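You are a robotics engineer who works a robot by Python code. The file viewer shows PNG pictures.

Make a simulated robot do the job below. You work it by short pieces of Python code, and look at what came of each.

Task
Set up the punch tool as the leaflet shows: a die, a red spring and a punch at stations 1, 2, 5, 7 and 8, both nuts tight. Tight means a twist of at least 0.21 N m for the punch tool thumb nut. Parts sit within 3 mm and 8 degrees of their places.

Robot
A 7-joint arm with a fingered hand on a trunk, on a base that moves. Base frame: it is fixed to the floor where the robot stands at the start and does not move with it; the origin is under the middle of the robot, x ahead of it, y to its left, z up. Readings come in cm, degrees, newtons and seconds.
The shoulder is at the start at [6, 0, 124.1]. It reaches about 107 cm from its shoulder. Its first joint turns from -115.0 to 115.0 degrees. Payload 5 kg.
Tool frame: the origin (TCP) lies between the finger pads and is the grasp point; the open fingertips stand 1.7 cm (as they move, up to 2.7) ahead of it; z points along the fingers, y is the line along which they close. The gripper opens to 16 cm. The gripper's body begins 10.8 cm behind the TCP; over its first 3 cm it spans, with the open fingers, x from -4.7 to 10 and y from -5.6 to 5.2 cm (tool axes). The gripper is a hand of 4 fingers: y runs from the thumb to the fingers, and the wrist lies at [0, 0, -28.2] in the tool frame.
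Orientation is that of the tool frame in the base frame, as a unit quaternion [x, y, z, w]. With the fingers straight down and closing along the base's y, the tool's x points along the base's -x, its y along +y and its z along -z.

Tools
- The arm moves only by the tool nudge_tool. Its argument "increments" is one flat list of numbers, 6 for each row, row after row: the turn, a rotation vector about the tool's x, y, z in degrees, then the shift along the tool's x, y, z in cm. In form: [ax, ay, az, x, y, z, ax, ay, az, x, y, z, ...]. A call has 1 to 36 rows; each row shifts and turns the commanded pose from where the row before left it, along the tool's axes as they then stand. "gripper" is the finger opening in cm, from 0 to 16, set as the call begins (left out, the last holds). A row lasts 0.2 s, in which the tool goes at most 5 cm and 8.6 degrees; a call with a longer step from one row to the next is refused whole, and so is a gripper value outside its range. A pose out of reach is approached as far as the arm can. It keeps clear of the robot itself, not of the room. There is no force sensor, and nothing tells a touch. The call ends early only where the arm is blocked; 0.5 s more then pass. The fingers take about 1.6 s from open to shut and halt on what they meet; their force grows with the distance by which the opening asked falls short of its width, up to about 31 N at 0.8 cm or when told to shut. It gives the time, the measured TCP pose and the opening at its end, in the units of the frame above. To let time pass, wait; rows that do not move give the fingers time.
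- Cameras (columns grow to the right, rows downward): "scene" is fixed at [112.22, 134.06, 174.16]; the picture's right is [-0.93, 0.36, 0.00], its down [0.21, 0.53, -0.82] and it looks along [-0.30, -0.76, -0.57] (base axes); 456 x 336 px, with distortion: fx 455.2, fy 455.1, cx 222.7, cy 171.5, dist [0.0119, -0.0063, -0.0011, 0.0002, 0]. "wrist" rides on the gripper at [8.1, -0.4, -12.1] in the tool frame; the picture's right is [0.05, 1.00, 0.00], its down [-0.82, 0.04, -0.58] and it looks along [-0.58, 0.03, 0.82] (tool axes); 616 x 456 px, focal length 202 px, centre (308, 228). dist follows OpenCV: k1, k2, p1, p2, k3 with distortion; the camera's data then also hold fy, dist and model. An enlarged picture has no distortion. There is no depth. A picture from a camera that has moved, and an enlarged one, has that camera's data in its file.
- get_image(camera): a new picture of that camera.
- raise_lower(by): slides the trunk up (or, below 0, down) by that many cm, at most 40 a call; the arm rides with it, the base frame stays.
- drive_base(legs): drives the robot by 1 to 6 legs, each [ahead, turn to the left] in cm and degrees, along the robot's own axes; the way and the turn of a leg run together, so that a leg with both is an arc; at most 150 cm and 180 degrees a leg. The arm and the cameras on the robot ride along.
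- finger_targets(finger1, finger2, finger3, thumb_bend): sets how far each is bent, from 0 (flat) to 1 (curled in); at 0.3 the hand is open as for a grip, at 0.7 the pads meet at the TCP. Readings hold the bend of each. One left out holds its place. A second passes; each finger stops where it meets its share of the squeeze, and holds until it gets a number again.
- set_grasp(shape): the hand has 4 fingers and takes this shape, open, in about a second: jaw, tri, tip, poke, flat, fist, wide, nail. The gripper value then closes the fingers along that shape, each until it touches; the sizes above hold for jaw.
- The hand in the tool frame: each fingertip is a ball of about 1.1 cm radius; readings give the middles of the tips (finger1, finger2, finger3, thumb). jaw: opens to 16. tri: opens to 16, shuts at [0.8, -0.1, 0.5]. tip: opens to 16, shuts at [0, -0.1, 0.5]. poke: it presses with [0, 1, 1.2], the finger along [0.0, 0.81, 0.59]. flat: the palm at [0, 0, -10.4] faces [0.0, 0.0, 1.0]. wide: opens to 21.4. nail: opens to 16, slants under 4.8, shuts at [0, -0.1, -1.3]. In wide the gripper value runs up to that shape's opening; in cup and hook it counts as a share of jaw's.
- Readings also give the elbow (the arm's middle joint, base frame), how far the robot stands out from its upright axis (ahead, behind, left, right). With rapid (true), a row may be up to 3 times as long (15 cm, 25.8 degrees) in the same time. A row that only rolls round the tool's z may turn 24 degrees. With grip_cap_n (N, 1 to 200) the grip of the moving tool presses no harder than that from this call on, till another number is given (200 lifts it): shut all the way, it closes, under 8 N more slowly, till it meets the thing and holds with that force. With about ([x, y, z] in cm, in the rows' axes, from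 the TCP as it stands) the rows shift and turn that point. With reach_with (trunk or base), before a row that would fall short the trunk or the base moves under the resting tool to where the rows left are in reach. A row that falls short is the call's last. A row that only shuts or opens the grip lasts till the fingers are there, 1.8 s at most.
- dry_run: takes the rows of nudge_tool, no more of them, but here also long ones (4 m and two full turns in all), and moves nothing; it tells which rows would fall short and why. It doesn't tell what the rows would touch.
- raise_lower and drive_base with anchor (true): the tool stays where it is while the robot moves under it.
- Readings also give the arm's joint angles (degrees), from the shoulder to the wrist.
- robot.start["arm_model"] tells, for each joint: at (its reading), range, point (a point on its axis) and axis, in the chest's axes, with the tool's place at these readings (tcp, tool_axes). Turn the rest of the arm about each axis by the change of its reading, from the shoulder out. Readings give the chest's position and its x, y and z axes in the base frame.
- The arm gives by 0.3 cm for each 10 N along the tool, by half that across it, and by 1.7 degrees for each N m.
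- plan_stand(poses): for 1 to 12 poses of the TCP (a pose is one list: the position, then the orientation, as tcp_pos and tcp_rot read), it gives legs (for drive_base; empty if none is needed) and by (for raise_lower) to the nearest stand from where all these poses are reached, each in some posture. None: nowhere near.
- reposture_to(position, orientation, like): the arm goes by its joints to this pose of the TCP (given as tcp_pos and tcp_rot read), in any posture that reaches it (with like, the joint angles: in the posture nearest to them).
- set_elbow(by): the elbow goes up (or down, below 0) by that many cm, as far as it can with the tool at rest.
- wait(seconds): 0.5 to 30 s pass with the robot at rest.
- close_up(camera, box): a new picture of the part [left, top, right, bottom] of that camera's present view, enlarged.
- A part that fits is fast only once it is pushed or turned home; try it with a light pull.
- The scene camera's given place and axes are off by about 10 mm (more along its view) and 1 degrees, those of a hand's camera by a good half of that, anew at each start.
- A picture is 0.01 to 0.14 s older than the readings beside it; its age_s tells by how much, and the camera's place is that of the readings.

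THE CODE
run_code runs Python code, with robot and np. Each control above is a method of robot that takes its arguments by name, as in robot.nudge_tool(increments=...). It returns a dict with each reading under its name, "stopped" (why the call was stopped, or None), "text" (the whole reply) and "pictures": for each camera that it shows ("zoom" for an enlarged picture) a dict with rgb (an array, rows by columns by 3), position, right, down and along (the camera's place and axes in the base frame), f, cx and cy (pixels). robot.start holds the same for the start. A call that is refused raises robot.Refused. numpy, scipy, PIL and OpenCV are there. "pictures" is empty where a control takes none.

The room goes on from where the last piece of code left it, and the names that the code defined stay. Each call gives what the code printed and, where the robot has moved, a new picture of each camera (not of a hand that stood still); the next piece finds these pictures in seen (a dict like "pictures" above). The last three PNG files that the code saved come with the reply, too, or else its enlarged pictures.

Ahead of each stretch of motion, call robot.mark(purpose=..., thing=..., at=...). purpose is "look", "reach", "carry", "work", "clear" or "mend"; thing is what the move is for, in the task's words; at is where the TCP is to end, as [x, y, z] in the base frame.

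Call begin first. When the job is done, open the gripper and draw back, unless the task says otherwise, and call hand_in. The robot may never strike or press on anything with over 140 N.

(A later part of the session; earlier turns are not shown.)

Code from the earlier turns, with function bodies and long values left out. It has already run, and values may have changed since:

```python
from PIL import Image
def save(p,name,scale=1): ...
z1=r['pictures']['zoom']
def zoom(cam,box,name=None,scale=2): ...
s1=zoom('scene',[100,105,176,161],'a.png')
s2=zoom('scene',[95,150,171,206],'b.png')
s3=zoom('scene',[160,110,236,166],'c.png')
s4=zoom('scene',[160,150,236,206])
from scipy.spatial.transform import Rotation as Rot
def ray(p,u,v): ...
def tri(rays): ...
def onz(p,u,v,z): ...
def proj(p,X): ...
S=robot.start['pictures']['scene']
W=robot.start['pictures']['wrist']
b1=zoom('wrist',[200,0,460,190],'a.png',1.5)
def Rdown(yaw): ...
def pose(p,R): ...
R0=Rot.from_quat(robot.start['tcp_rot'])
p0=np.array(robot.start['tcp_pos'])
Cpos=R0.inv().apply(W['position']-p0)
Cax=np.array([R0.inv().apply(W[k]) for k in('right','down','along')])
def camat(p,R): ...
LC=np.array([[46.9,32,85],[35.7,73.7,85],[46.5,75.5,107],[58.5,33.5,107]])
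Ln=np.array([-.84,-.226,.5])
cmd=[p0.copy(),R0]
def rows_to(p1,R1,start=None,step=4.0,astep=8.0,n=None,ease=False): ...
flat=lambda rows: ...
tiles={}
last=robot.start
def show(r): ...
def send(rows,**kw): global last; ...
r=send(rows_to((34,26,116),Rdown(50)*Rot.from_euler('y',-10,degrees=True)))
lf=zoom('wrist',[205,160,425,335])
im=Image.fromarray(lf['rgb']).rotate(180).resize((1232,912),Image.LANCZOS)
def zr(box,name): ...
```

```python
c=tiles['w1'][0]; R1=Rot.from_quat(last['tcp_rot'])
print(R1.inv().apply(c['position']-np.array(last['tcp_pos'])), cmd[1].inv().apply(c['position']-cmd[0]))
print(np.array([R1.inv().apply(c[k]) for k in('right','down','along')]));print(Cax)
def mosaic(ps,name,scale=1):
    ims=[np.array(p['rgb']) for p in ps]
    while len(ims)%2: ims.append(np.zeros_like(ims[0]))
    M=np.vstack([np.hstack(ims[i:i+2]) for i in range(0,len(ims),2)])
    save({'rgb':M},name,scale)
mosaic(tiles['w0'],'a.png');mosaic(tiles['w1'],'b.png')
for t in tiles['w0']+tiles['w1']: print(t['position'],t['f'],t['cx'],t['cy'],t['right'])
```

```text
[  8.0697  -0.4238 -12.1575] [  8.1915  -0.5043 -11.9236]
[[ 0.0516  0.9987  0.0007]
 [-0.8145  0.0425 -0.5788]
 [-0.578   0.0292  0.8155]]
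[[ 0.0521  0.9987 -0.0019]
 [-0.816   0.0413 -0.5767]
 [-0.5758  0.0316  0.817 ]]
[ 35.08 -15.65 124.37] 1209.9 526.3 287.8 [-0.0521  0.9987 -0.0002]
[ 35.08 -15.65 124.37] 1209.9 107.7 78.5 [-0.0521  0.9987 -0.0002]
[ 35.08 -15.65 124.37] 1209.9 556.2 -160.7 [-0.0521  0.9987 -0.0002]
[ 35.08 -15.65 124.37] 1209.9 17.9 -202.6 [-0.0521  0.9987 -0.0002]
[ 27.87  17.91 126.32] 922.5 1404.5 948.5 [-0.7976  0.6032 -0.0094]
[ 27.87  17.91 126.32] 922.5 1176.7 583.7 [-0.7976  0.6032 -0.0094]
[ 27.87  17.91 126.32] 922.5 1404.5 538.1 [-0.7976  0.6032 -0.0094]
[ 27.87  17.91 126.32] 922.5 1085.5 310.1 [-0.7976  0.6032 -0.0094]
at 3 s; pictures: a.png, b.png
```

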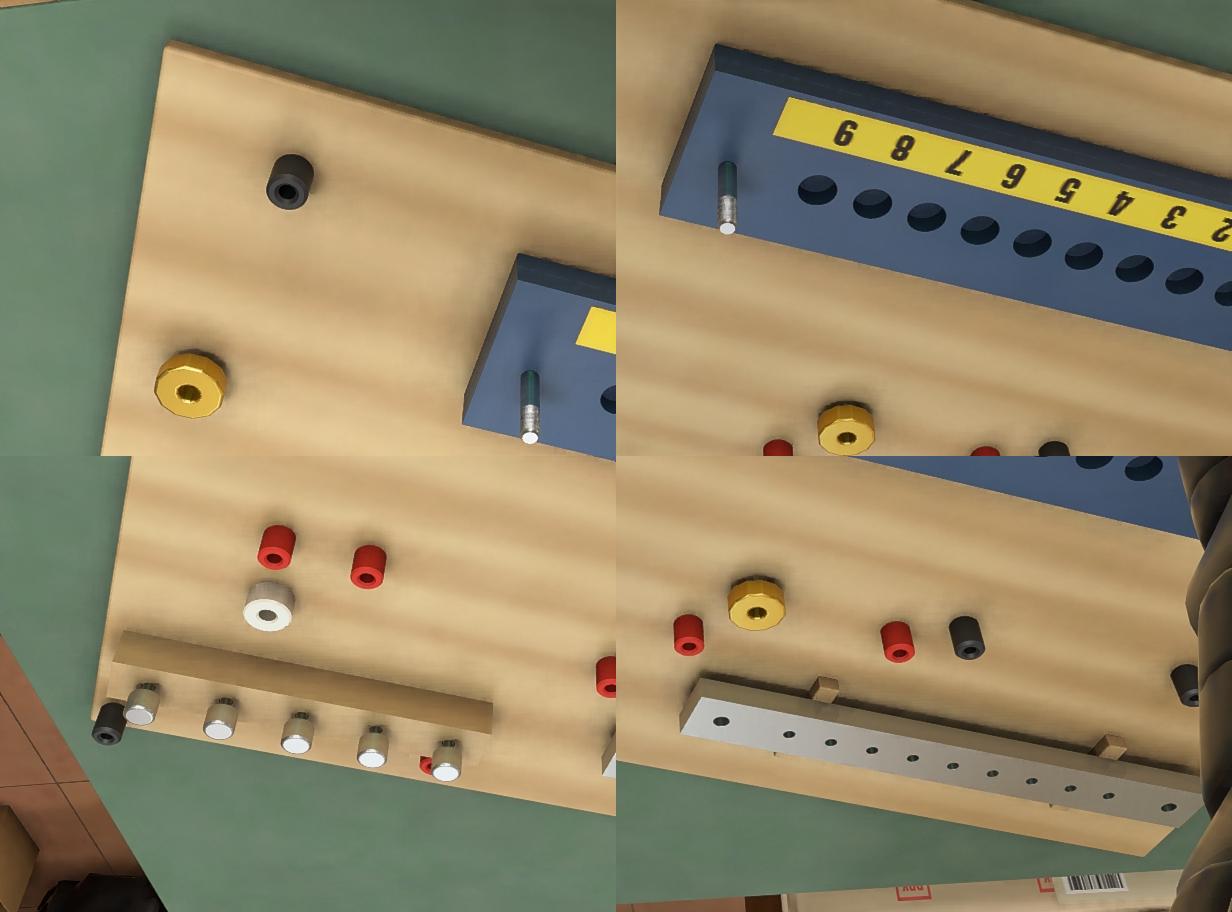

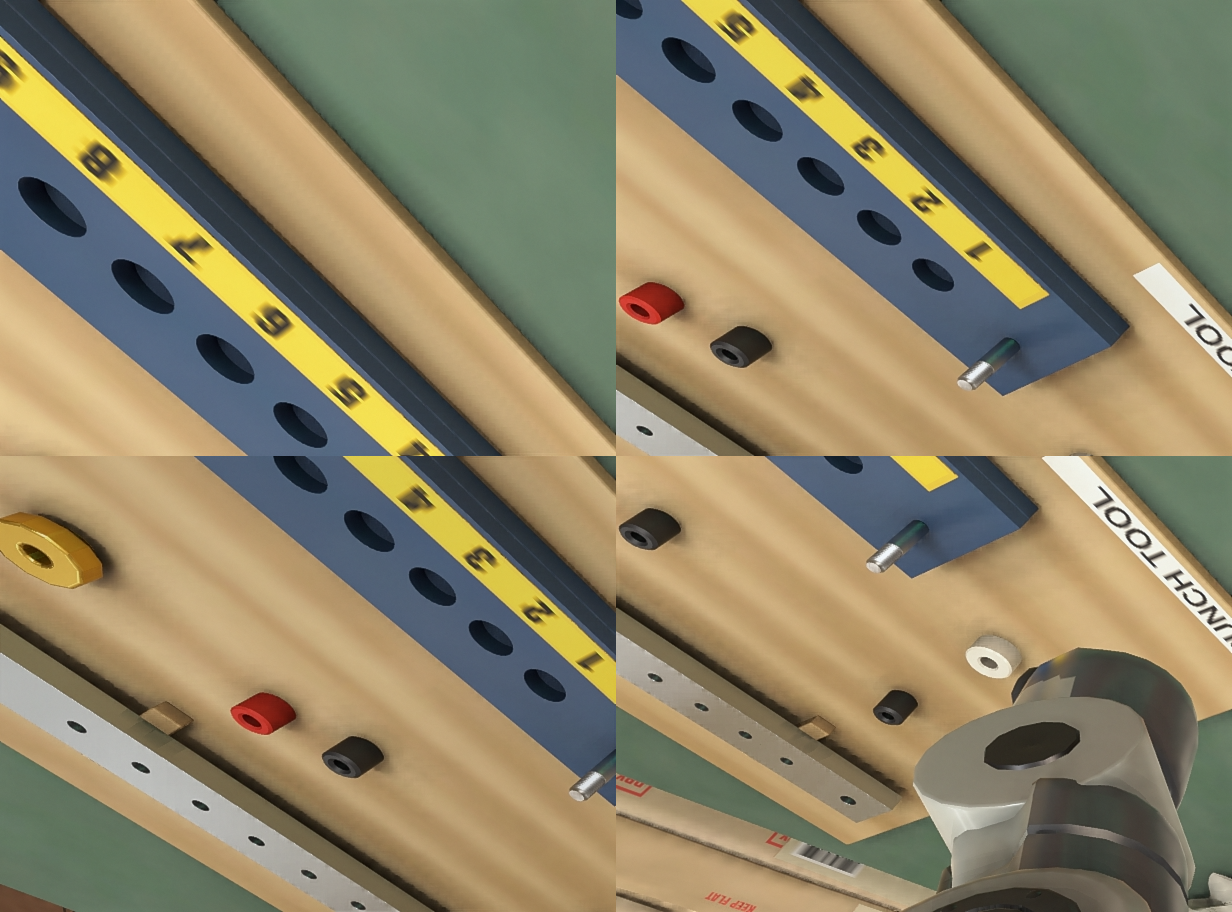

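```python
from scipy.optimize import least_squares
np.set_printoptions(precision=2)
OBS=[]  # (view, pic, name, u, v)
def add(view,pic,d,scale=1):
    for k,(u,v) in d.items(): OBS.append((view,{a:b for a,b in pic.items() if a!='rgb'},k,(u+.5)/scale-.5,(v+.5)/scale-.5))
t=tiles['w0']
add('w0',t[0],dict(dieA=(287,191),nutA=(189,393),studR=(530,437),blueNR=(518,281),blueFR=(463,423)))
add('w0',t[1],dict(h9=(201.5,190),h8=(256.5,204),h7=(310,217),h6=(364,230),h5=(416.5,243),h4=(467.5,256),h3=(518,268),h2=(568,281)))
add('w0',t[2],dict(sp1=(274.5,102),sp2=(367,122),spcA=(267.5,159),dieB=(106.5,281),p1=(140,259),p2=(218,274),p3=(296,288),p4=(371,302),p5=(446,316),sp3=(429,309)))
add('w0',t[3],dict(sp4=(73,190),nutB=(141,157),sp5=(284,197),dieC=(353,194),dieD=(577,243),gR=(105,265),g9=(173,278),g8=(215,286),g5=(337,310),g1=(492,340),gL=(553,351)))
t=tiles['w1']
add('w1',t[0],dict(h8=(52,207),h7=(143,286),h6=(225,358)))
add('w1',t[1],dict(h5=(72,60),h4=(141,121),h3=(204,176),h2=(263,227),h1=(317,275),studL=(350,384),blueFL=(387,395)))
add('w1',t[2],dict(nutB=(34,100),sp5=(252,263),dieC=(344,308)))
add('w1',t[3],dict(dieD=(274,257),spcB=(373,206),gL=(232,345),g1=(171,305)))
add('s',s1,dict(dieB=(202,111),p1=(350,72),p2=(344,127),p3=(337,184),p4=(330,244),p5=(323,305),spcA=(544,194),sp1=(677,172),sp2=(677,237),sp3=(237,369),sp4=(531,465),nutB=(645,499),gR=(359,525),g9=(351,597),g8=(346,643)),2)
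add('s',s2,dict(g5=(392,251),g1=(371,463),gL=(361,554),sp5=(678,112),dieC=(729,165),dieD=(723,442),dieE=(722,544)),2)
add('s',s3,dict(nutA=(223,42),dieA=(551,45),studR=(409,106),h9=(421,267),h8=(426,306),h7=(431,347),h6=(436,388),h5=(441,431),h4=(446,474),h3=(452,519),h2=(457,564),h1=(463,611),studL=(468,582),blueNR=(549,169),blueFR=(308,183)),2)
add('s',z1,dict(spcB=(264.5,237)))
def camfix(pic,mount,dv):
    # mount: rot (rad, camera axes) and shift (cm, camera axes); dv: the same for this view, in base axes
    A=np.array([pic['right'],pic['down'],pic['along']]).T
    A=Rot.from_matrix(A).as_matrix()
    pos=pic['position']+A@mount[3:6]+dv[3:6]
    A=Rot.from_rotvec(dv[:3]).as_matrix()@A@Rot.from_rotvec(mount[:3]).as_matrix()
    q=dict(pic);q.update(position=pos,right=A[:,0],down=A[:,1],along=A[:,2]);return q
PT={};MW=np.zeros(6);MS=np.zeros(6);DV={}
def bundle(extra=None,verbose=True):
    global MW,MS
    names=sorted({o[2] for o in OBS}); views=sorted({o[0] for o in OBS if o[0]!='s'})
    for n in names:
        if n not in PT:
            rs=[ray(o[1],o[3],o[4]) for o in OBS if o[2]==n]
            if len({o[0] for o in OBS if o[2]==n})>1: PT[n]=tri(rs)[0]
            else: PT[n]=rs[0][0]+rs[0][1]*(87-rs[0][0][2])/rs[0][1][2]
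    x0=np.concatenate([MW,MS]+[DV.get(v,np.zeros(6)) for v in views]+[PT[n] for n in names]); nv=len(views)
    groups={}
    for o in OBS: groups.setdefault((o[0],o[1]['f'],o[1]['cx'],o[1]['cy']),[]).append(o)
    G=[(k[0],g[0][1],[names.index(o[2]) for o in g],np.array([[o[3],o[4]] for o in g])) for k,g in groups.items()]
    def res(x,full=False):
        P=x[12+6*nv:].reshape(-1,3);out=[]
        for v,pic,idx,uv in G:
            c=camfix(pic,x[6:12],np.zeros(6)) if v=='s' else camfix(pic,x[:6],x[12+6*views.index(v):18+6*views.index(v)])
            d=P[idx]-c['position'];zz=d@c['along']
            out.append(((np.c_[c['cx']+c['f']*(d@c['right'])/zz,c['cy']+c['f']*(d@c['down'])/zz]-uv)/0.8).ravel())
        if full: return out
        out+=[x[:3]/0.01,x[3:6]/0.5,x[6:9]/0.017,x[9:12]/1.2]
        for i in range(nv): out+=[x[12+6*i:15+6*i]/0.0015,x[15+6*i:18+6*i]/0.08]
        out.append((P[:,2]-87)/20)
        if extra: out.append(np.array(extra(dict(zip(names,P)))))
        return np.concatenate(out)
    s=least_squares(res,x0,loss='soft_l1',f_scale=2,x_scale='jac');x=s.x
    MW,MS=x[:6],x[6:12]
    for i,v in enumerate(views): DV[v]=x[12+6*i:18+6*i]
    for n,P in zip(names,x[12+6*nv:].reshape(-1,3)): PT[n]=P
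    if verbose:
        print('MW',np.degrees(MW[:3]),MW[3:],'MS',np.degrees(MS[:3]),MS[3:])
        for v in views: print(v,np.degrees(DV[v][:3]),DV[v][3:])
        for (v,pic,idx,uv),rr in zip(G,res(x,True)):
            e=np.linalg.norm(rr.reshape(-1,2),axis=1)*.8
            print(v,'rms %.2f'%np.sqrt((e**2).mean()),[(names[i],round(float(k),1)) for i,k in zip(idx,e) if k>2])
def ex(P):
    o=[]
    for grp in (['dieA','dieB','dieC','dieD','dieE'],['sp1','sp2','sp3','sp4','sp5'],['nutA','nutB'],['spcA','spcB'],['studL','studR'],['p1','p2','p3','p4','p5'],['gL','g1','g5','g8','g9','gR'],['h%d'%i for i in range(1,10)]+['blueNR','blueFR','blueFL']):
        z=np.array([P[k][2] for k in grp]); o+=list((z-z.mean())/0.02)
    for i in range(2,9): o+=list((P['h%d'%i]-(P['h1']+(P['h9']-P['h1'])*(i-1)/8))[:2]/0.01)
    return o
bundle(ex)
for k in sorted(PT): print(k,PT[k])
print(np.linalg.norm(PT['h9']-PT['h1'])/8,np.linalg.norm(PT['g9']-PT['g1'])/8,np.linalg.norm(PT['gL']-PT['gR']),np.linalg.norm(PT['studL']-PT['studR']))
```

```text
MW [-0.05 -0.29  0.21] [ 0.11 -0.22 -0.32] MS [-0.41 -0.28  0.52] [ 0.37  0.42 -0.44]
w0 [0.01 0.02 0.03] [0.   0.01 0.  ]
w1 [ 0.01 -0.02 -0.04] [-0.   -0.01  0.  ]
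w0 rms 0.38 []
w0 rms 0.37 []
w0 rms 0.40 []
w0 rms 0.82 []
w1 rms 0.40 []
w1 rms 0.44 []
w1 rms 1.10 []
w1 rms 1.64 [('dieD', 3.0)]
s rms 0.47 []
s rms 0.26 []
s rms 0.39 []
s rms 0.09 []
blueFL [77.8  14.01 85.58]
blueFR [ 69.56 -16.72  85.57]
blueNR [ 61.96 -14.67  85.58]
dieA [ 58.64 -23.59  85.04]
dieB [ 92.99 -37.22  85.05]
dieC [87.08  4.32 85.03]
dieD [90.58 17.23 85.03]
dieE [91.73 21.57 85.04]
g1 [99.71 14.97 85.37]
g5 [97.14  5.37 85.37]
g8 [95.22 -1.84 85.36]
g9 [94.57 -4.26 85.36]
gL [100.74  18.83  85.37]
gR [93.52 -8.13 85.36]
h1 [73.04  9.13 85.58]
h2 [72.39  6.72 85.58]
h3 [71.75  4.32 85.58]
h4 [71.1   1.91 85.58]
h5 [70.46 -0.49 85.58]
h6 [69.81 -2.9  85.58]
h7 [69.16 -5.31 85.57]
h8 [68.52 -7.71 85.58]
h9 [ 67.87 -10.12  85.58]
nutA [ 69.   -28.49  84.89]
nutB [84.92 -7.03 84.9 ]
p1 [ 88.13 -34.12  87.09]
p2 [ 89.15 -30.33  87.09]
p3 [ 90.18 -26.46  87.09]
p4 [ 91.2  -22.64  87.09]
p5 [ 92.23 -18.75  87.09]
sp1 [ 78.72 -26.98  84.88]
sp2 [ 79.87 -22.64  84.88]
sp3 [ 95.08 -19.86  84.87]
sp4 [ 87.72 -10.29  84.88]
sp5 [87.72  0.77 84.88]
spcA [ 83.18 -27.76  84.6 ]
spcB [81.78 19.13 84.6 ]
studL [74.03 13.   89.25]
studR [ 66.83 -13.98  89.25]
2.4920086865425244 2.488251173017506 27.910026995612444 27.92456998659263
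at 3 s; pictures: none, as the robot has not moved
```

```python
b4=zoom('wrist',[150,0,420,240],'a.png',1.5)
s5=zoom('scene',[290,0,456,125],'b.png',1.5)
```

```text
at 3 s; pictures: a.png, b.png
```

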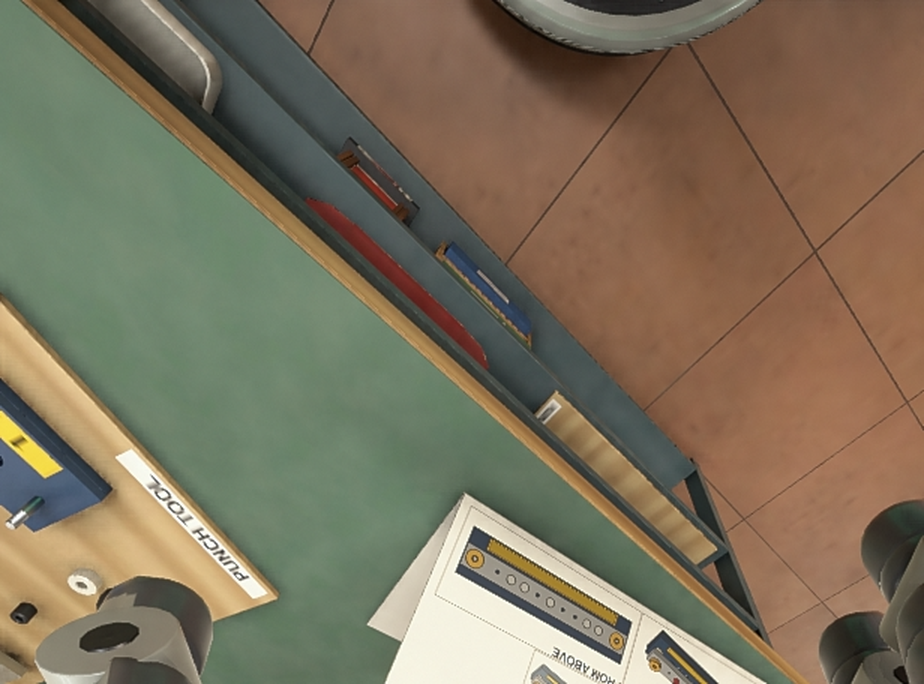

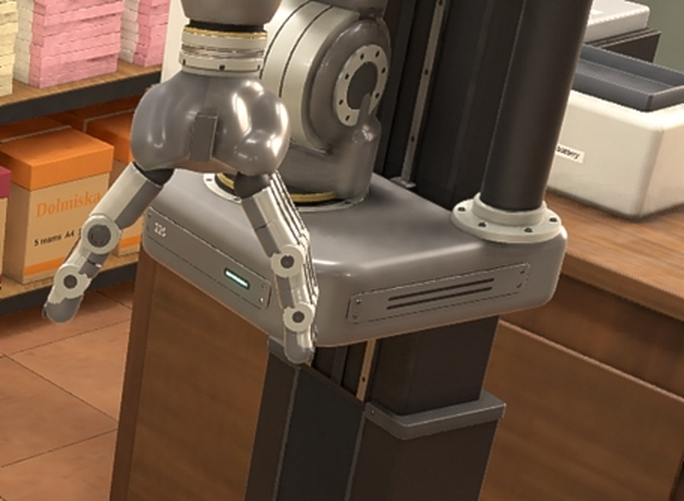

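```python
def plane(p,a,b,s=1.5):
    o,d1=ray(p,a[0]/s,a[1]/s);_,d2=ray(p,b[0]/s,b[1]/s);n=np.cross(d1,d2);return n/np.linalg.norm(n),o
def line(pl1,pl2):
    out=[]
    for y in (-30,-10,10,40):
        out.append(np.linalg.solve(np.array([pl1[0],pl2[0],[0,1,0]]),[pl1[0]@pl1[1],pl2[0]@pl2[1],y]))
    return np.array(out)
print(line(plane(b1,(197,492),(924,394)),plane(b4,(257,0),(692,461))))
print(line(plane(b1,(0,636),(924,520)),plane(b4,(52,0),(808,684))))
for z in (0,10,20):
    print(z,onz(b1,190/1.5,490/1.5,z),onz(b4,694/1.5,460/1.5,z),onz(b1,197/1.5,492/1.5,z),onz(b1,924/1.5,394/1.5,z),onz(b4,257/1.5,0,z))
print(onz(b1,0,636/1.5,82.5),onz(b1,616,520/1.5,82.5),onz(b4,52/1.5,0,82.5),onz(b4,808/1.5,456,82.5))
for z in (10,20,30):
    P=np.array([onz(b1,u/1.5,v/1.5,z) for u,v in [(272,0),(322,125),(420,225),(520,258),(650,238),(745,160),(858,0)]]+[onz(b4,u/1.5,v/1.5,z) for u,v in [(495,0),(560,42),(630,54),(700,40),(760,3)]])
    print(z,np.hypot(P[:,0],P[:,1]))
```

```text
[[ 52.72 -30.    37.45]
 [ 51.64 -10.    23.35]
 [ 50.55  10.     9.26]
 [ 48.93  40.   -11.89]]
[[ 48.63 -30.    91.13]
 [ 44.66 -10.    92.26]
 [ 40.7   10.    93.39]
 [ 34.75  40.    95.09]]
0 [ 61.55 -45.57   0.  ] [36.81 92.1   0.  ] [ 61.79 -44.47   0.  ] [42.26 66.02  0.  ] [ 56.25 -12.04   0.  ]
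10 [ 59.42 -43.16  10.  ] [36.1  86.23 10.  ] [ 59.64 -42.15  10.  ] [41.68 59.45 10.  ] [54.   -9.67 10.  ]
20 [ 57.29 -40.76  20.  ] [35.39 80.36 20.  ] [ 57.5  -39.84  20.  ] [41.11 52.89 20.  ] [51.76 -7.3  20.  ]
[ 52.94 -38.14  82.5 ] [43.43 14.8  82.5 ] [46.04  1.22 82.5 ] [32.57 76.58 82.5 ]
10 [30.55 30.25 29.58 29.81 31.96 32.72 34.77 30.06 29.85 29.97 30.74 31.32]
20 [30.21 30.63 30.35 30.24 31.14 30.72 31.07 30.25 30.12 30.03 30.28 30.28]
30 [30.08 31.07 31.12 30.75 30.59 29.13 27.8  30.45 30.4  30.12 29.94 29.45]
at 3 s; pictures: none, as the robot has not moved
```

```python
robot.mark(purpose='reach',thing='die',at=[52.7,16,116])
r=robot.drive_base(legs=[[11.0,-56],[11.0,56]]); print(r['text'])
r=robot.set_grasp(shape='tip'); print(r['text']); last=r
```

```text
t: 8.1
tcp_pos: [52.84, 15.15, 115.9]
tcp_rot: [-0.411, 0.907, 0.037, 0.08]
gripper_width: 16.0
shape: jaw
bend: [0.3, 0.3, 0.3, 0.3]
fingertips: [[2.97, 9.01, 0.55], [-0.02, 9.05, 0.56], [-2.97, 9.0, 0.51], [-0.05, -9.18, 0.41]]
joint angles: [-16.0, -8.2, 24.0, 132.6, -6.6, 52.8, -118.6]
elbow: [22.22, -9.53, 162.97]
trunk travel left (down, up): [-85.0, 14.0]
robot x, y, heading: [18.14, -10.12, -1.3]
stands out: [43.2, 30.2, 35.9, 34.5]
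chest position: [18.25, -10.22, 124.0]
chest axes: [[0.9997, -0.0228, -0.0002], [0.0228, 0.9997, -0.0002], [0.0002, 0.0002, 1.0]]
t: 9.0
tcp_pos: [52.81, 15.15, 115.91]
tcp_rot: [-0.412, 0.907, 0.038, 0.081]
gripper_width: 16.0
shape: tip
bend: [0.03, 0.3, 0.03, 0.26]
fingertips: [[3.02, 12.39, -1.43], [-0.02, 9.05, 0.56], [-2.94, 12.42, -1.4], [0.04, -9.25, 0.39]]
joint angles: [-16.1, -8.2, 23.9, 132.6, -6.5, 52.8, -118.7]
elbow: [22.22, -9.53, 162.97]
trunk travel left (down, up): [-85.0, 14.0]
robot x, y, heading: [18.14, -10.12, -1.3]
stands out: [43.2, 30.2, 37.8, 34.5]
chest position: [18.22, -10.22, 124.0]
chest axes: [[0.9997, -0.0227, 0.0], [0.0227, 0.9997, -0.0001], [0.0, 0.0001, 1.0]]
at 9 s; pictures: scene, wrist
```

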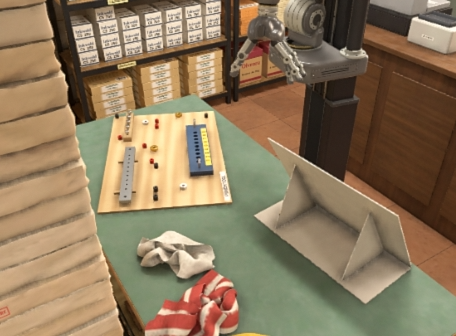

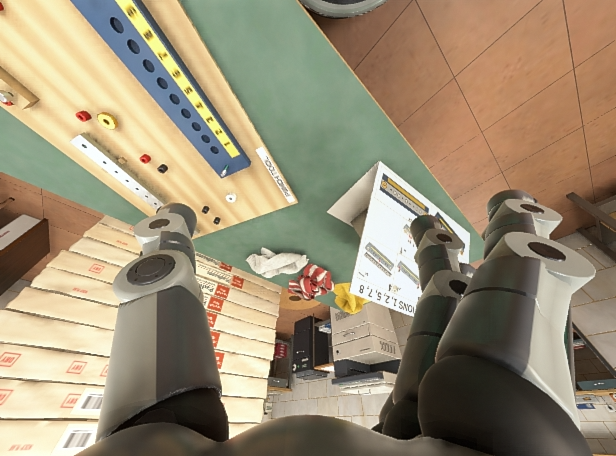

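```python
from PIL import ImageDraw
def fix(p):
    return camfix(p,MS if np.allclose(p['position'],S['position']) else MW,np.zeros(6))
def overlay(p,pts=None,scale=1,c=None,circles=()):
    im=Image.fromarray(np.array(p['rgb'])); im=im.resize((int(im.width*scale),int(im.height*scale)),Image.LANCZOS); d=ImageDraw.Draw(im); c=c or fix(p)
    for k,X in (PT if pts is None else pts).items():
        if (X-c['position'])@c['along']<1: continue
        u,v=(proj(c,X)+.5)*scale-.5
        d.line([u-4,v,u+4,v],fill=(0,255,0));d.line([u,v-4,u,v+4],fill=(0,255,0)); d.text((u+5,v+3),k,fill=(255,0,255))
    for X,rad,*col in circles:
        for a in np.linspace(0,2*np.pi,40,endpoint=False):
            u,v=(proj(c,np.array(X)+rad*np.array([np.cos(a),np.sin(a),0]))+.5)*scale-.5
            d.ellipse([u-.7,v-.7,u+.7,v+.7],fill=col[0] if col else (0,255,255))
    return {'rgb':np.array(im)}
tiles['w2']=[zoom('wrist',b) for b in ([90,0,215,92],[150,90,275,182],[50,95,175,187],[160,165,263,241])]
mosaic([overlay(t) for t in tiles['w2']],'a.png')
c=tiles['w2'][0]; R1=Rot.from_quat(last['tcp_rot']);print(R1.inv().apply(c['position']-np.array(last['tcp_pos'])))
```

```text
[  8.16  -0.46 -12.14]
at 9 s; pictures: a.png
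```

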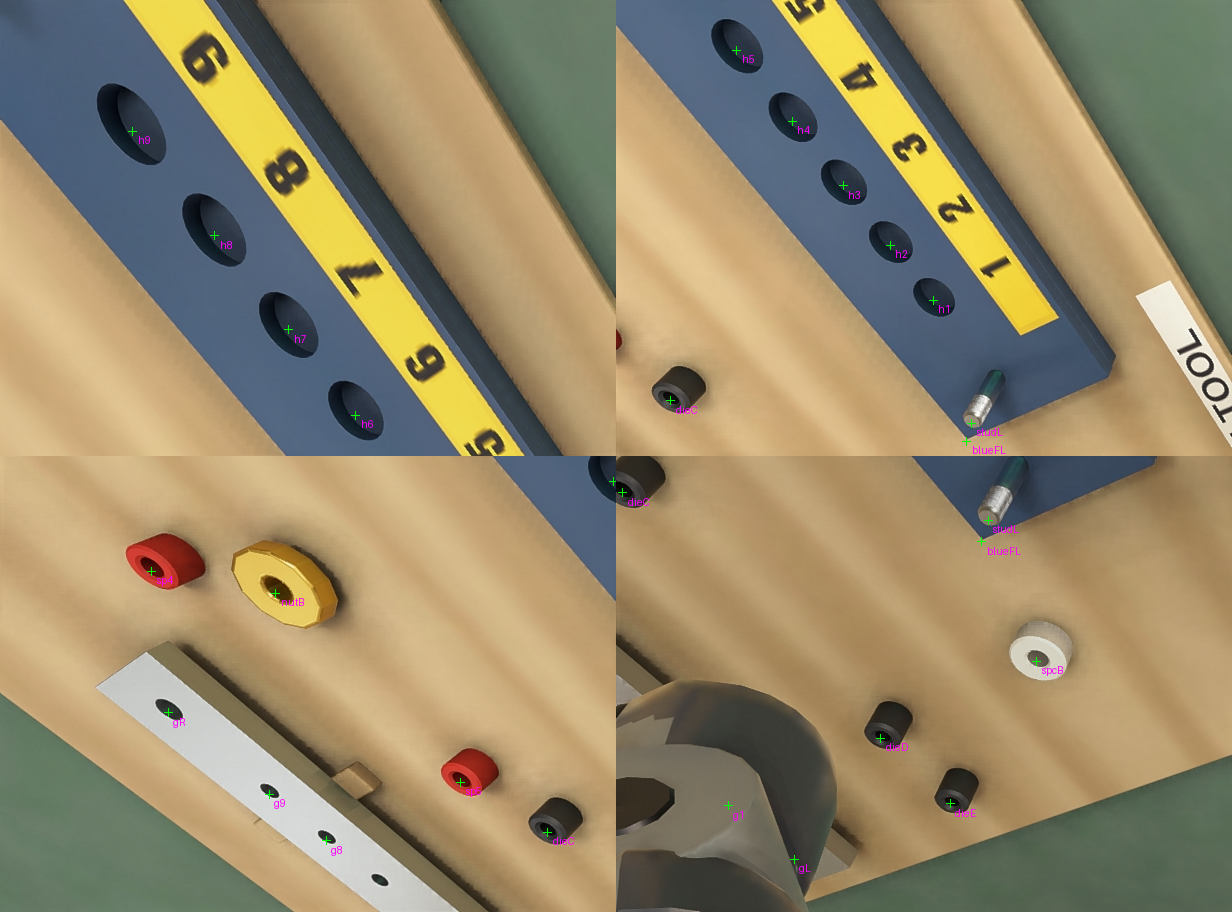

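```python
from scipy.ndimage import map_coordinates, gaussian_filter
def projN(c,P):
    d=np.atleast_2d(P)-c['position'];z=d@c['along']
    return np.c_[c['cx']+c['f']*(d@c['right'])/z,c['cy']+c['f']*(d@c['down'])/z]
def edges(pic,uv,nrm,rng,sign=0):
    if '_g' not in pic: pic['_g']=[gaussian_filter(np.array(pic['rgb'][:,:,i],float)**1.0,0.7) for i in range(3)]
    s=np.arange(-rng,rng+.01,.25);U=uv[:,0,None]+nrm[:,0,None]*s;V=uv[:,1,None]+nrm[:,1,None]*s
    pr=np.array([map_coordinates(g,[V,U],order=1,mode='nearest') for g in pic['_g']])
    g=pr[:,:,4:]-pr[:,:,:-4];m=np.linalg.norm(g,axis=0);ss=s[2:-2]
    if sign: m=m*(np.sign(g.sum(0))==sign)
    k=np.argmax(m*np.exp(-(ss/rng)**2*.7),axis=1);off=np.zeros(len(k));st=m[np.arange(len(k)),k]
    for i,j in enumerate(k):
        a,b=max(0,j-4),min(len(ss),j+5);w=np.clip(m[i,a:b]-.5*m[i,j],0,None);off[i]=(w@ss[a:b])/max(w.sum(),1e-9)
    H,Wd=pic['rgb'].shape[:2];ok=(st>6)&(uv[:,0]>3)&(uv[:,0]<Wd-4)&(uv[:,1]>3)&(uv[:,1]<H-4)
    return uv+nrm*off[:,None],ok
def basis(ax):
    ax=np.array(ax,float);ax/=np.linalg.norm(ax);e1=np.cross([0,1,0],ax);e1/=np.linalg.norm(e1);return e1,np.cross(ax,e1),ax
def ring(X,r,a,ax=(0,0,1)):
    e1,e2,_=basis(ax);return np.array(X)+r*(np.outer(np.cos(a),e1)+np.outer(np.sin(a),e2))
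def fitmodel(pic,c,model,x0,rngs=(8,4,2.5),sign=0,prior=None,draw=None):
    # model(x)-> 3D points and 3D tangents
    x=np.array(x0,float)
    for rng in rngs:
        P,T=model(x);uv=projN(c,P);t=projN(c,P+T*1e-3)-uv;t/=np.linalg.norm(t,axis=1)[:,None];n=np.c_[t[:,1],-t[:,0]]
        n*=np.sign(((uv-uv.mean(0))*n).sum(1))[:,None] if sign else 1
        e,ok=edges(pic,uv,n,rng,sign)
        if ok.sum()<8: return x,99,0
        f=lambda y:np.r_[((projN(c,model(y)[0])-e)*n).sum(1)[ok],(y-x0)/prior if prior is not None else []]
        s=least_squares(f,x,loss='cauchy',f_scale=max(.5,rng/6));x=s.x
    rr=np.abs(s.fun[:ok.sum()])
    if draw is not None: draw.append((projN(c,model(x)[0]),e[ok]))
    return x,float(np.median(rr)),float((rr<1).sum()/len(ok))
AA=np.linspace(0,2*np.pi,60,endpoint=False)
def circ(X,r,a=AA,ax=(0,0,1)): return ring(X,r,a,ax),ring([0,0,0],1,a+np.pi/2,ax)
def fitcirc(pic,X,r,c=None,a=AA,free_r=True,**kw):
    c=c or fix(pic);X=np.array(X,float)
    x,e,q=fitmodel(pic,c,lambda y:circ([y[0],y[1],X[2]],y[2] if free_r else r,a),[X[0],X[1],r],prior=np.array([9,9,1.]),**kw)
    return np.array([x[0],x[1],X[2]]),x[2],e,q
def cylsil(c,top,r,h,ch=0.0,chb=0.0,ax=(0,0,1),parts='tsb'):
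    e1,e2,ax=basis(ax);top=np.array(top,float);d=c['position']-top;a0=np.arctan2(d@e2,d@e1);da=np.arccos(r/np.hypot(d@e1,d@e2))
    P=[];T=[]
    if 't' in parts: p,t=circ(top-ax*ch,r,a0+np.linspace(da+.05,2*np.pi-da-.05,24),ax);P.append(p);T.append(t)
    if 'b' in parts: p,t=circ(top-ax*(h-chb),r,a0+np.linspace(-da+.05,da-.05,24),ax);P.append(p);T.append(t)
    if 's' in parts:
        for s in(-1,1):
            for k in np.linspace(ch+.05,h-chb-.05,10): P.append(ring(top-ax*k,r,np.array([a0+s*da]),ax));T.append(ax[None])
    return np.vstack(P),np.vstack(T)
def drawfit(pic,dr,scale=1):
    im=Image.fromarray(np.array(pic['rgb']));im=im.resize((int(im.width*scale),int(im.height*scale)),Image.LANCZOS);d=ImageDraw.Draw(im)
    for m,e in dr:
        for pts,col in((e,(255,0,255)),(m,(0,255,0))):
            for u,v in (pts+.5)*scale-.5: d.ellipse([u-.6,v-.6,u+.6,v+.6],fill=col)
    return {'rgb':np.array(im)}
def inside(pic,X,m=25,c=None):
    c=c or fix(pic);H,Wd=pic['rgb'].shape[:2]
    if (X-c['position'])@c['along']<1: return False
    u,v=proj(c,X);return m<u<Wd-m and m<v<H-m
OBS[:]=[o for o in OBS if not(o[2][0]=='h' or o[2][0]=='g')]
for i in range(1,10): PT['g%d'%i]=PT['g1']+(PT['g9']-PT['g1'])*(i-1)/8
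HN=['h%d'%i for i in range(1,10)];GN=['g%d'%i for i in range(1,10)]+['gL','gR']
for view,key in(('w0','w0'),('w1','w1'),('w2','w2'),('s','s0')):
    outs=[]
    for t in tiles[key]:
        dr=[];c=fix(t)
        for k in HN+GN:
            if not inside(t,PT[k],20): continue
            if k[0]=='g' and view=='w2' and t is tiles['w2'][3]: continue
            X,rr,e,q=fitcirc(t,PT[k],.85 if k[0]=='h' else(.45 if k in('gL','gR') else .33),draw=dr,rngs=(7,4,2.5) if k[0]=='h' else (4,2.5,2),sign=1)
            if q>.8: add(view,t,{k:proj(c,X)});print(view,k,'%.3f %.2f'%(rr,q),end=' | ')
        outs.append(drawfit(t,dr))
    print()
    if view=='w2': mosaic(outs,'a.png')
t=tiles['w2']
add('w2',t[1],dict(studL=(357,419.5),blueFL=(352,438)));add('w2',t[2],dict(sp4=(151,111),nutB=(276.5,134),sp5=(461,324),dieC=(548,374)));add('w2',t[3],dict(dieD=(266,280.5),dieE=(335.5,345),spcB=(422,203)))
def ex(P):
    o=[]
    for grp in (['dieA','dieB','dieC','dieD','dieE'],['sp1','sp2','sp3','sp4','sp5'],['nutA','nutB'],['spcA','spcB'],['studL','studR'],['p1','p2','p3','p4','p5'],GN,HN+['blueNR','blueFR','blueFL']):
        z=np.array([P[k][2] for k in grp if k in P]); o+=list((z-z.mean())/0.01) if len(z) else []
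    for a in'hg':
        if a+'1' not in P or a+'9' not in P: continue
        for i in range(2,9):
            if a+'%d'%i in P: o+=list((P[a+'%d'%i]-(P[a+'1']+(P[a+'9']-P[a+'1'])*(i-1)/8))[:2]/0.005)
        o.append((np.linalg.norm(P[a+'9']-P[a+'1'])-20)/0.01)
    m=(P['h1']+P['h9'])/2;u=(P['h1']-P['h9'])/20
    o+=list((P['studL']-m-14*u)[:2]/.03)+list((P['studR']-m+14*u)[:2]/.03)
    return o
bundle(ex)
for k in sorted(PT): print(k,PT[k],end='; ')
```

```text
w0 h2 0.827 1.00 | w0 h3 0.828 1.00 | w0 h4 0.828 1.00 | w0 h5 0.829 1.00 | w0 h6 0.830 1.00 | w0 h7 0.831 1.00 | w0 h8 0.830 1.00 | w0 h9 0.832 1.00 | w0 g1 0.317 1.00 | w0 g2 0.319 1.00 | w0 g3 0.318 1.00 | w0 g4 0.321 1.00 | w0 g5 0.319 1.00 | w0 g6 0.320 1.00 | w0 g7 0.321 1.00 | w0 g8 0.322 1.00 | w0 g9 0.321 1.00 | w0 gL 0.428 1.00 | w0 gR 0.433 1.00 | 
w1 h5 0.832 1.00 | w1 h6 0.833 1.00 | w1 h7 0.833 1.00 | w1 h8 0.833 1.00 | w1 h1 0.829 1.00 | w1 h2 0.830 1.00 | w1 h3 0.831 1.00 | w1 h4 0.832 1.00 | w1 h5 0.832 1.00 | w1 g6 0.326 1.00 | w1 h1 0.829 1.00 | w1 h2 0.829 1.00 | w1 h3 0.831 1.00 | w1 h4 0.832 1.00 | w1 g5 0.327 1.00 | w1 g6 0.326 1.00 | w1 g7 0.327 1.00 | w1 g8 0.329 1.00 | w1 g9 0.329 1.00 | w1 g1 0.321 1.00 | w1 g2 0.322 1.00 | w1 g3 0.321 1.00 | w1 g4 0.325 1.00 | w1 gL 0.425 1.00 | 
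w2 h6 0.834 1.00 | w2 h7 0.835 1.00 | w2 h8 0.835 1.00 | w2 h9 0.836 1.00 | w2 h1 0.830 1.00 | w2 h2 0.831 1.00 | w2 h3 0.832 1.00 | w2 h4 0.832 1.00 | w2 h5 0.834 1.00 | w2 g7 0.329 1.00 | w2 g8 0.332 1.00 | w2 g9 0.332 1.00 | w2 gR 0.444 1.00 | 
s g9 0.307 1.00 | s gR 0.423 1.00 | s g1 0.318 1.00 | s g2 0.317 1.00 | s g3 0.317 1.00 | s g4 0.318 1.00 | s g5 0.314 1.00 | s g6 0.315 1.00 | s g7 0.312 1.00 | s g8 0.307 1.00 | s g9 0.311 1.00 | s gL 0.429 1.00 | s h2 0.816 0.92 | s h3 0.819 1.00 | s h4 0.818 1.00 | s h5 0.816 1.00 | s h6 0.815 1.00 | s h7 0.812 1.00 | s h8 0.811 1.00 | s h9 0.812 1.00 | s h2 0.815 0.92 | s h3 0.816 1.00 | 
MW [-0.06 -0.41  0.34] [-0.04 -0.25 -0.3 ] MS [-0.41 -0.16  0.66] [-0.2   0.54 -0.68]
w0 [0.01 0.05 0.  ] [-0.01  0.01 -0.  ]
w1 [0.03 0.03 0.01] [-0.05 -0.03  0.03]
w2 [ 0.   -0.08 -0.03] [ 0.05  0.02 -0.03]
w0 rms 0.42 []
w0 rms 0.43 []
w0 rms 0.64 []
w1 rms 0.19 []
w1 rms 0.77 [('dieC', 2.2)]
w1 rms 1.35 [('dieD', 3.5)]
s rms 0.51 []
s rms 0.25 []
s rms 0.41 []
s rms 0.20 []
w0 rms 0.18 []
w1 rms 0.13 []
w2 rms 0.22 []
w2 rms 0.26 []
w2 rms 0.42 []
s rms 0.18 []
w2 rms 0.36 []
blueFL [77.98 13.8  85.39]; blueFR [ 69.65 -17.01  85.39]; blueNR [ 62.04 -14.92  85.39]; dieA [ 58.67 -23.86  84.85]; dieB [ 93.08 -37.65  84.86]; dieC [87.29  4.06 84.85]; dieD [90.85 17.01 84.85]; dieE [91.99 21.34 84.85]; g1 [99.99 14.69 85.16]; g2 [99.33 12.27 85.16]; g3 [98.68  9.86 85.16]; g4 [98.02  7.45 85.16]; g5 [97.37  5.04 85.16]; g6 [96.71  2.63 85.16]; g7 [96.06  0.21 85.16]; g8 [95.4  -2.2  85.16]; g9 [94.75 -4.61 85.16]; gL [101.03  18.53  85.16]; gR [93.7  -8.47 85.16]; h1 [73.22  8.92 85.39]; h2 [72.56  6.5  85.39]; h3 [71.91  4.09 85.39]; h4 [71.25  1.68 85.39]; h5 [70.6  -0.73 85.39]; h6 [69.94 -3.15 85.39]; h7 [69.29 -5.56 85.39]; h8 [68.63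 -7.97 85.39]; h9 [ 67.98 -10.39  85.39]; nutA [ 69.05 -28.81  84.7 ]; nutB [85.08 -7.32 84.71]; p1 [ 88.22 -34.52  86.92]; p2 [ 89.25 -30.72  86.92]; p3 [ 90.29 -26.84  86.92]; p4 [ 91.33 -23.01  86.91]; p5 [ 92.37 -19.12  86.92]; sp1 [ 78.8  -27.32  84.7 ]; sp2 [ 79.97 -22.98  84.7 ]; sp3 [ 95.22 -20.23  84.69]; sp4 [ 87.88 -10.62  84.7 ]; sp5 [87.93  0.49 84.7 ]; spcA [ 83.27 -28.13  84.41]; spcB [82.03 18.94 84.41]; studL [74.24 12.79 89.05]; studR [ 66.93 -14.24  89.06];
at 9 s; pictures: a.png
```

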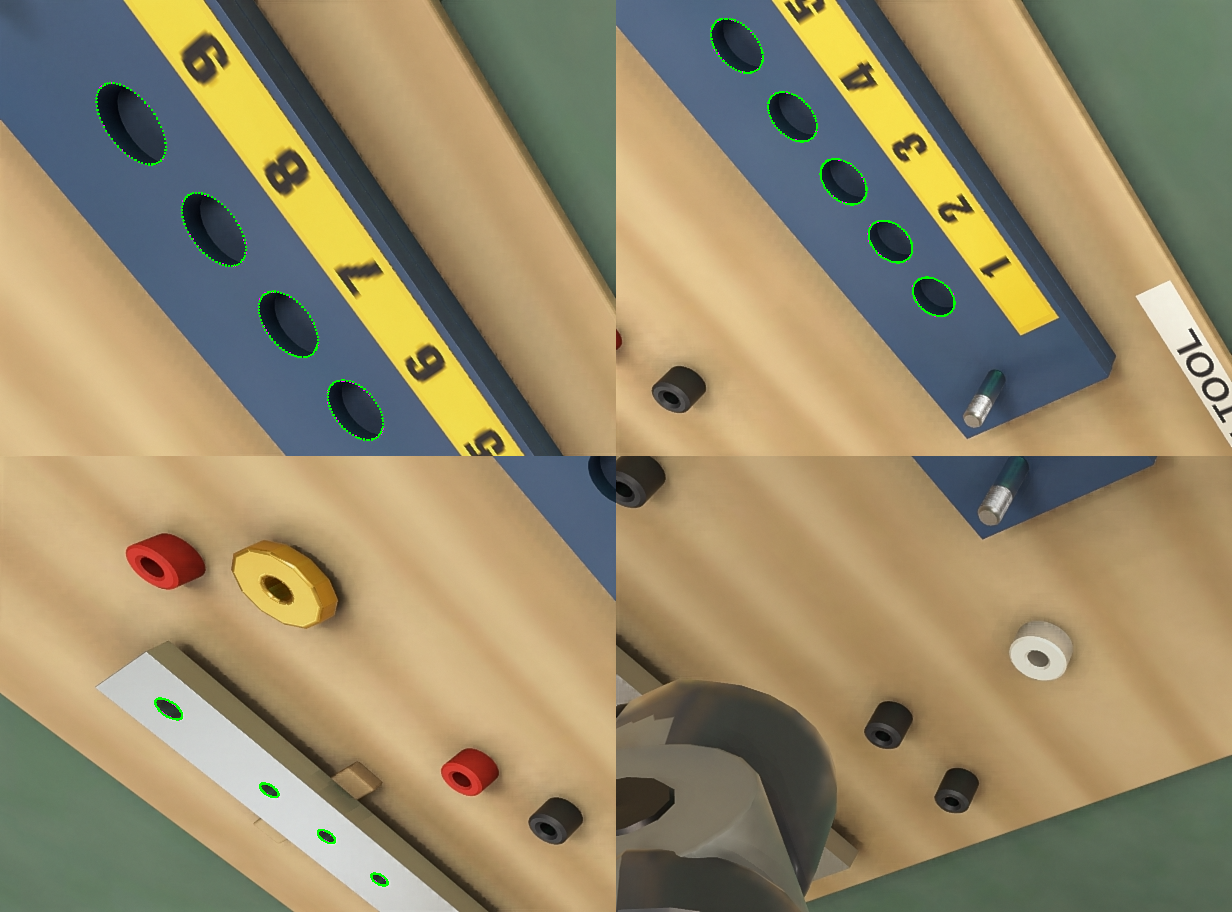

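```python
from scipy.spatial.transform import Slerp
U=(PT['h1']-PT['h9'])/20;U[2]=0;YAW=np.degrees(np.arctan2(U[1],U[0]))-180;print(YAW)
def path(wps,v=4.0,av=8.0,blend=3.0,vend=1.0,vstart=1.5):
    P=[cmd[0]]+[np.array(w[0],float) for w in wps];Rs=[cmd[1]]+[w[1] for w in wps];n=len(P)-1
    sl=Slerp(np.arange(n+1),Rot.concatenate(Rs));P=np.array(P)
    lin=lambda s:np.array([np.interp(s,np.arange(n+1),P[:,k]) for k in range(3)]).T
    s=np.linspace(0,n,200*n+1);Q=lin(s);L=np.linalg.norm(np.diff(P,axis=0),axis=1)
    for i in range(1,n):
        if min(L[i-1],L[i])<1e-6: continue
        a=min(blend/L[i-1],.5);b=min(blend/L[i],.5);m=(s>=i-a)&(s<=i+b);ss=s[m]
        t=np.where(ss<i,.5*(ss-i+a)/a,.5+.5*(ss-i)/b)[:,None]
        Q[m]=(1-t)**2*lin(i-a)+2*t*(1-t)*P[i]+t**2*lin(i+b)
    RR=sl(s);dl=np.linalg.norm(np.diff(Q,axis=0),axis=1);da=np.degrees((RR[:-1].inv()*RR[1:]).magnitude())
    de=np.maximum(np.maximum(dl,da*v/av),1e-7);cs=np.r_[0,np.cumsum(de)];mid=(cs[1:]+cs[:-1])/2
    sp=np.minimum(v,np.minimum(np.sqrt(vstart**2+2*1.2*mid),np.sqrt(vend**2+2*.8*(cs[-1]-mid))))
    T=np.r_[0,np.cumsum(de/sp)];N=max(1,int(np.ceil(T[-1])));sk=np.interp(np.linspace(0,T[-1],N+1),T,s)
    Qk=np.array([np.interp(sk,s,Q[:,k]) for k in range(3)]).T;Rk=sl(np.clip(sk,0,n))
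    return [list(np.degrees((Rk[i].inv()*Rk[i+1]).as_rotvec()))+list(Rk[i].inv().apply(Qk[i+1]-Qk[i])) for i in range(N)]
LOG=[]
def go(wps,gripper=None,cap=None,**kw):
    rows=path(wps,**kw);k={}
    if gripper is not None:k['gripper']=gripper
    if cap is not None:k['grip_cap_n']=cap
    for i in range(0,len(rows),36):
        r=send(rows[i:i+36],**k);k={}
        if r['stopped']: print(r['text']);break
    LOG.append((cmd[0].copy(),cmd[1],r)); return r
cmd[0]=np.array([52.82,15.15,115.9]);cmd[1]=Rot.from_euler('z',-1.3,degrees=True)*cmd[1]
RW=Rdown(YAW)
tgt=PT['dieE']+[0,0,7]
rows=path([(tgt+[-8,0,8],Rdown(YAW+25)),(tgt,RW)],blend=8);print(len(rows))
print(robot.dry_run(increments=flat(rows))['text'])
robot.mark(purpose='reach',thing='die',at=list(tgt))
r=go([(tgt+[-8,0,8],Rdown(YAW+25)),(tgt,RW)],blend=8,gripper=3.2);print(r['text'])
```

```text
-105.18161929938954
22
every row is in reach
fingertips at the last pose, as now bent (base frame): [[104.7, 21.0, 93.2], [100.6, 19.0, 91.2], [103.1, 15.3, 93.2], [82.9, 23.8, 91.4]]
t 14.0 stopped None tcp [92.01, 21.4, 91.79] cmd [91.99 21.34 91.85] drot [ 0.   -0.    0.09] w 3.21 J [-28.1, 69.9, -4.5, 46.2, -16.5, 75.5, 17.2]
t: 14.0
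tcp_pos: [92.01, 21.4, 91.79]
tcp_rot: [0.795, 0.607, 0.0, 0.0]
gripper_width: 3.21
shape: tip
bend: [0.01, 0.62, 0.01, 0.62]
fingertips: [[3.0, 12.45, -1.5], [0.0, 2.68, 0.66], [-2.98, 12.53, -1.58], [0.04, -2.81, 0.35]]
joint angles: [-28.1, 69.9, -4.5, 46.2, -16.5, 75.5, 17.2]
elbow: [58.2, 6.62, 133.64]
joints allow a turn about the tool's z of: [170.0, -200.0]
trunk travel left (down, up): [-85.0, 14.0]
robot x, y, heading: [18.14, -10.12, -1.3]
stands out: [87.5, 30.2, 43.9, 34.5]
chest position: [18.21, -10.22, 124.01]
chest axes: [[0.9997, -0.0228, 0.0001], [0.0228, 0.9997, -0.0002], [-0.0001, 0.0002, 1.0]]
at 14 s; pictures: scene, wrist
```

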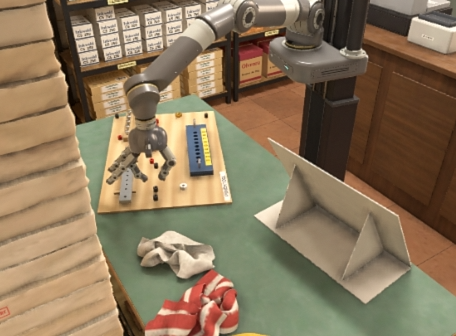

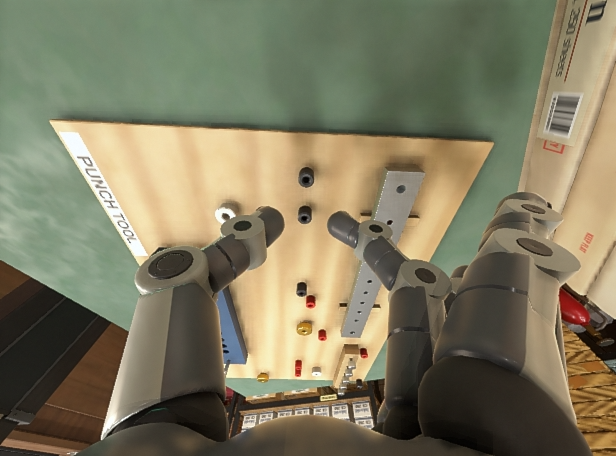

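```python
tiles['w3']=[zoom('wrist',b) for b in ([255,155,358,231],[345,160,448,236],[280,270,383,346],[205,310,308,386])]
mosaic([overlay(t) for t in tiles['w3']],'a.png')
s6=zoom('scene',[100,140,186,204],'b.png',2)
c=tiles['w3'][0]; R1=Rot.from_quat(last['tcp_rot']);print(R1.inv().apply(c['position']-np.array(last['tcp_pos'])),cmd[1].inv().apply(c['position']-cmd[0]))
```

```text
[  7.97  -0.53 -12.12] [  8.04  -0.51 -12.06]
at 14 s; pictures: a.png, b.png
```

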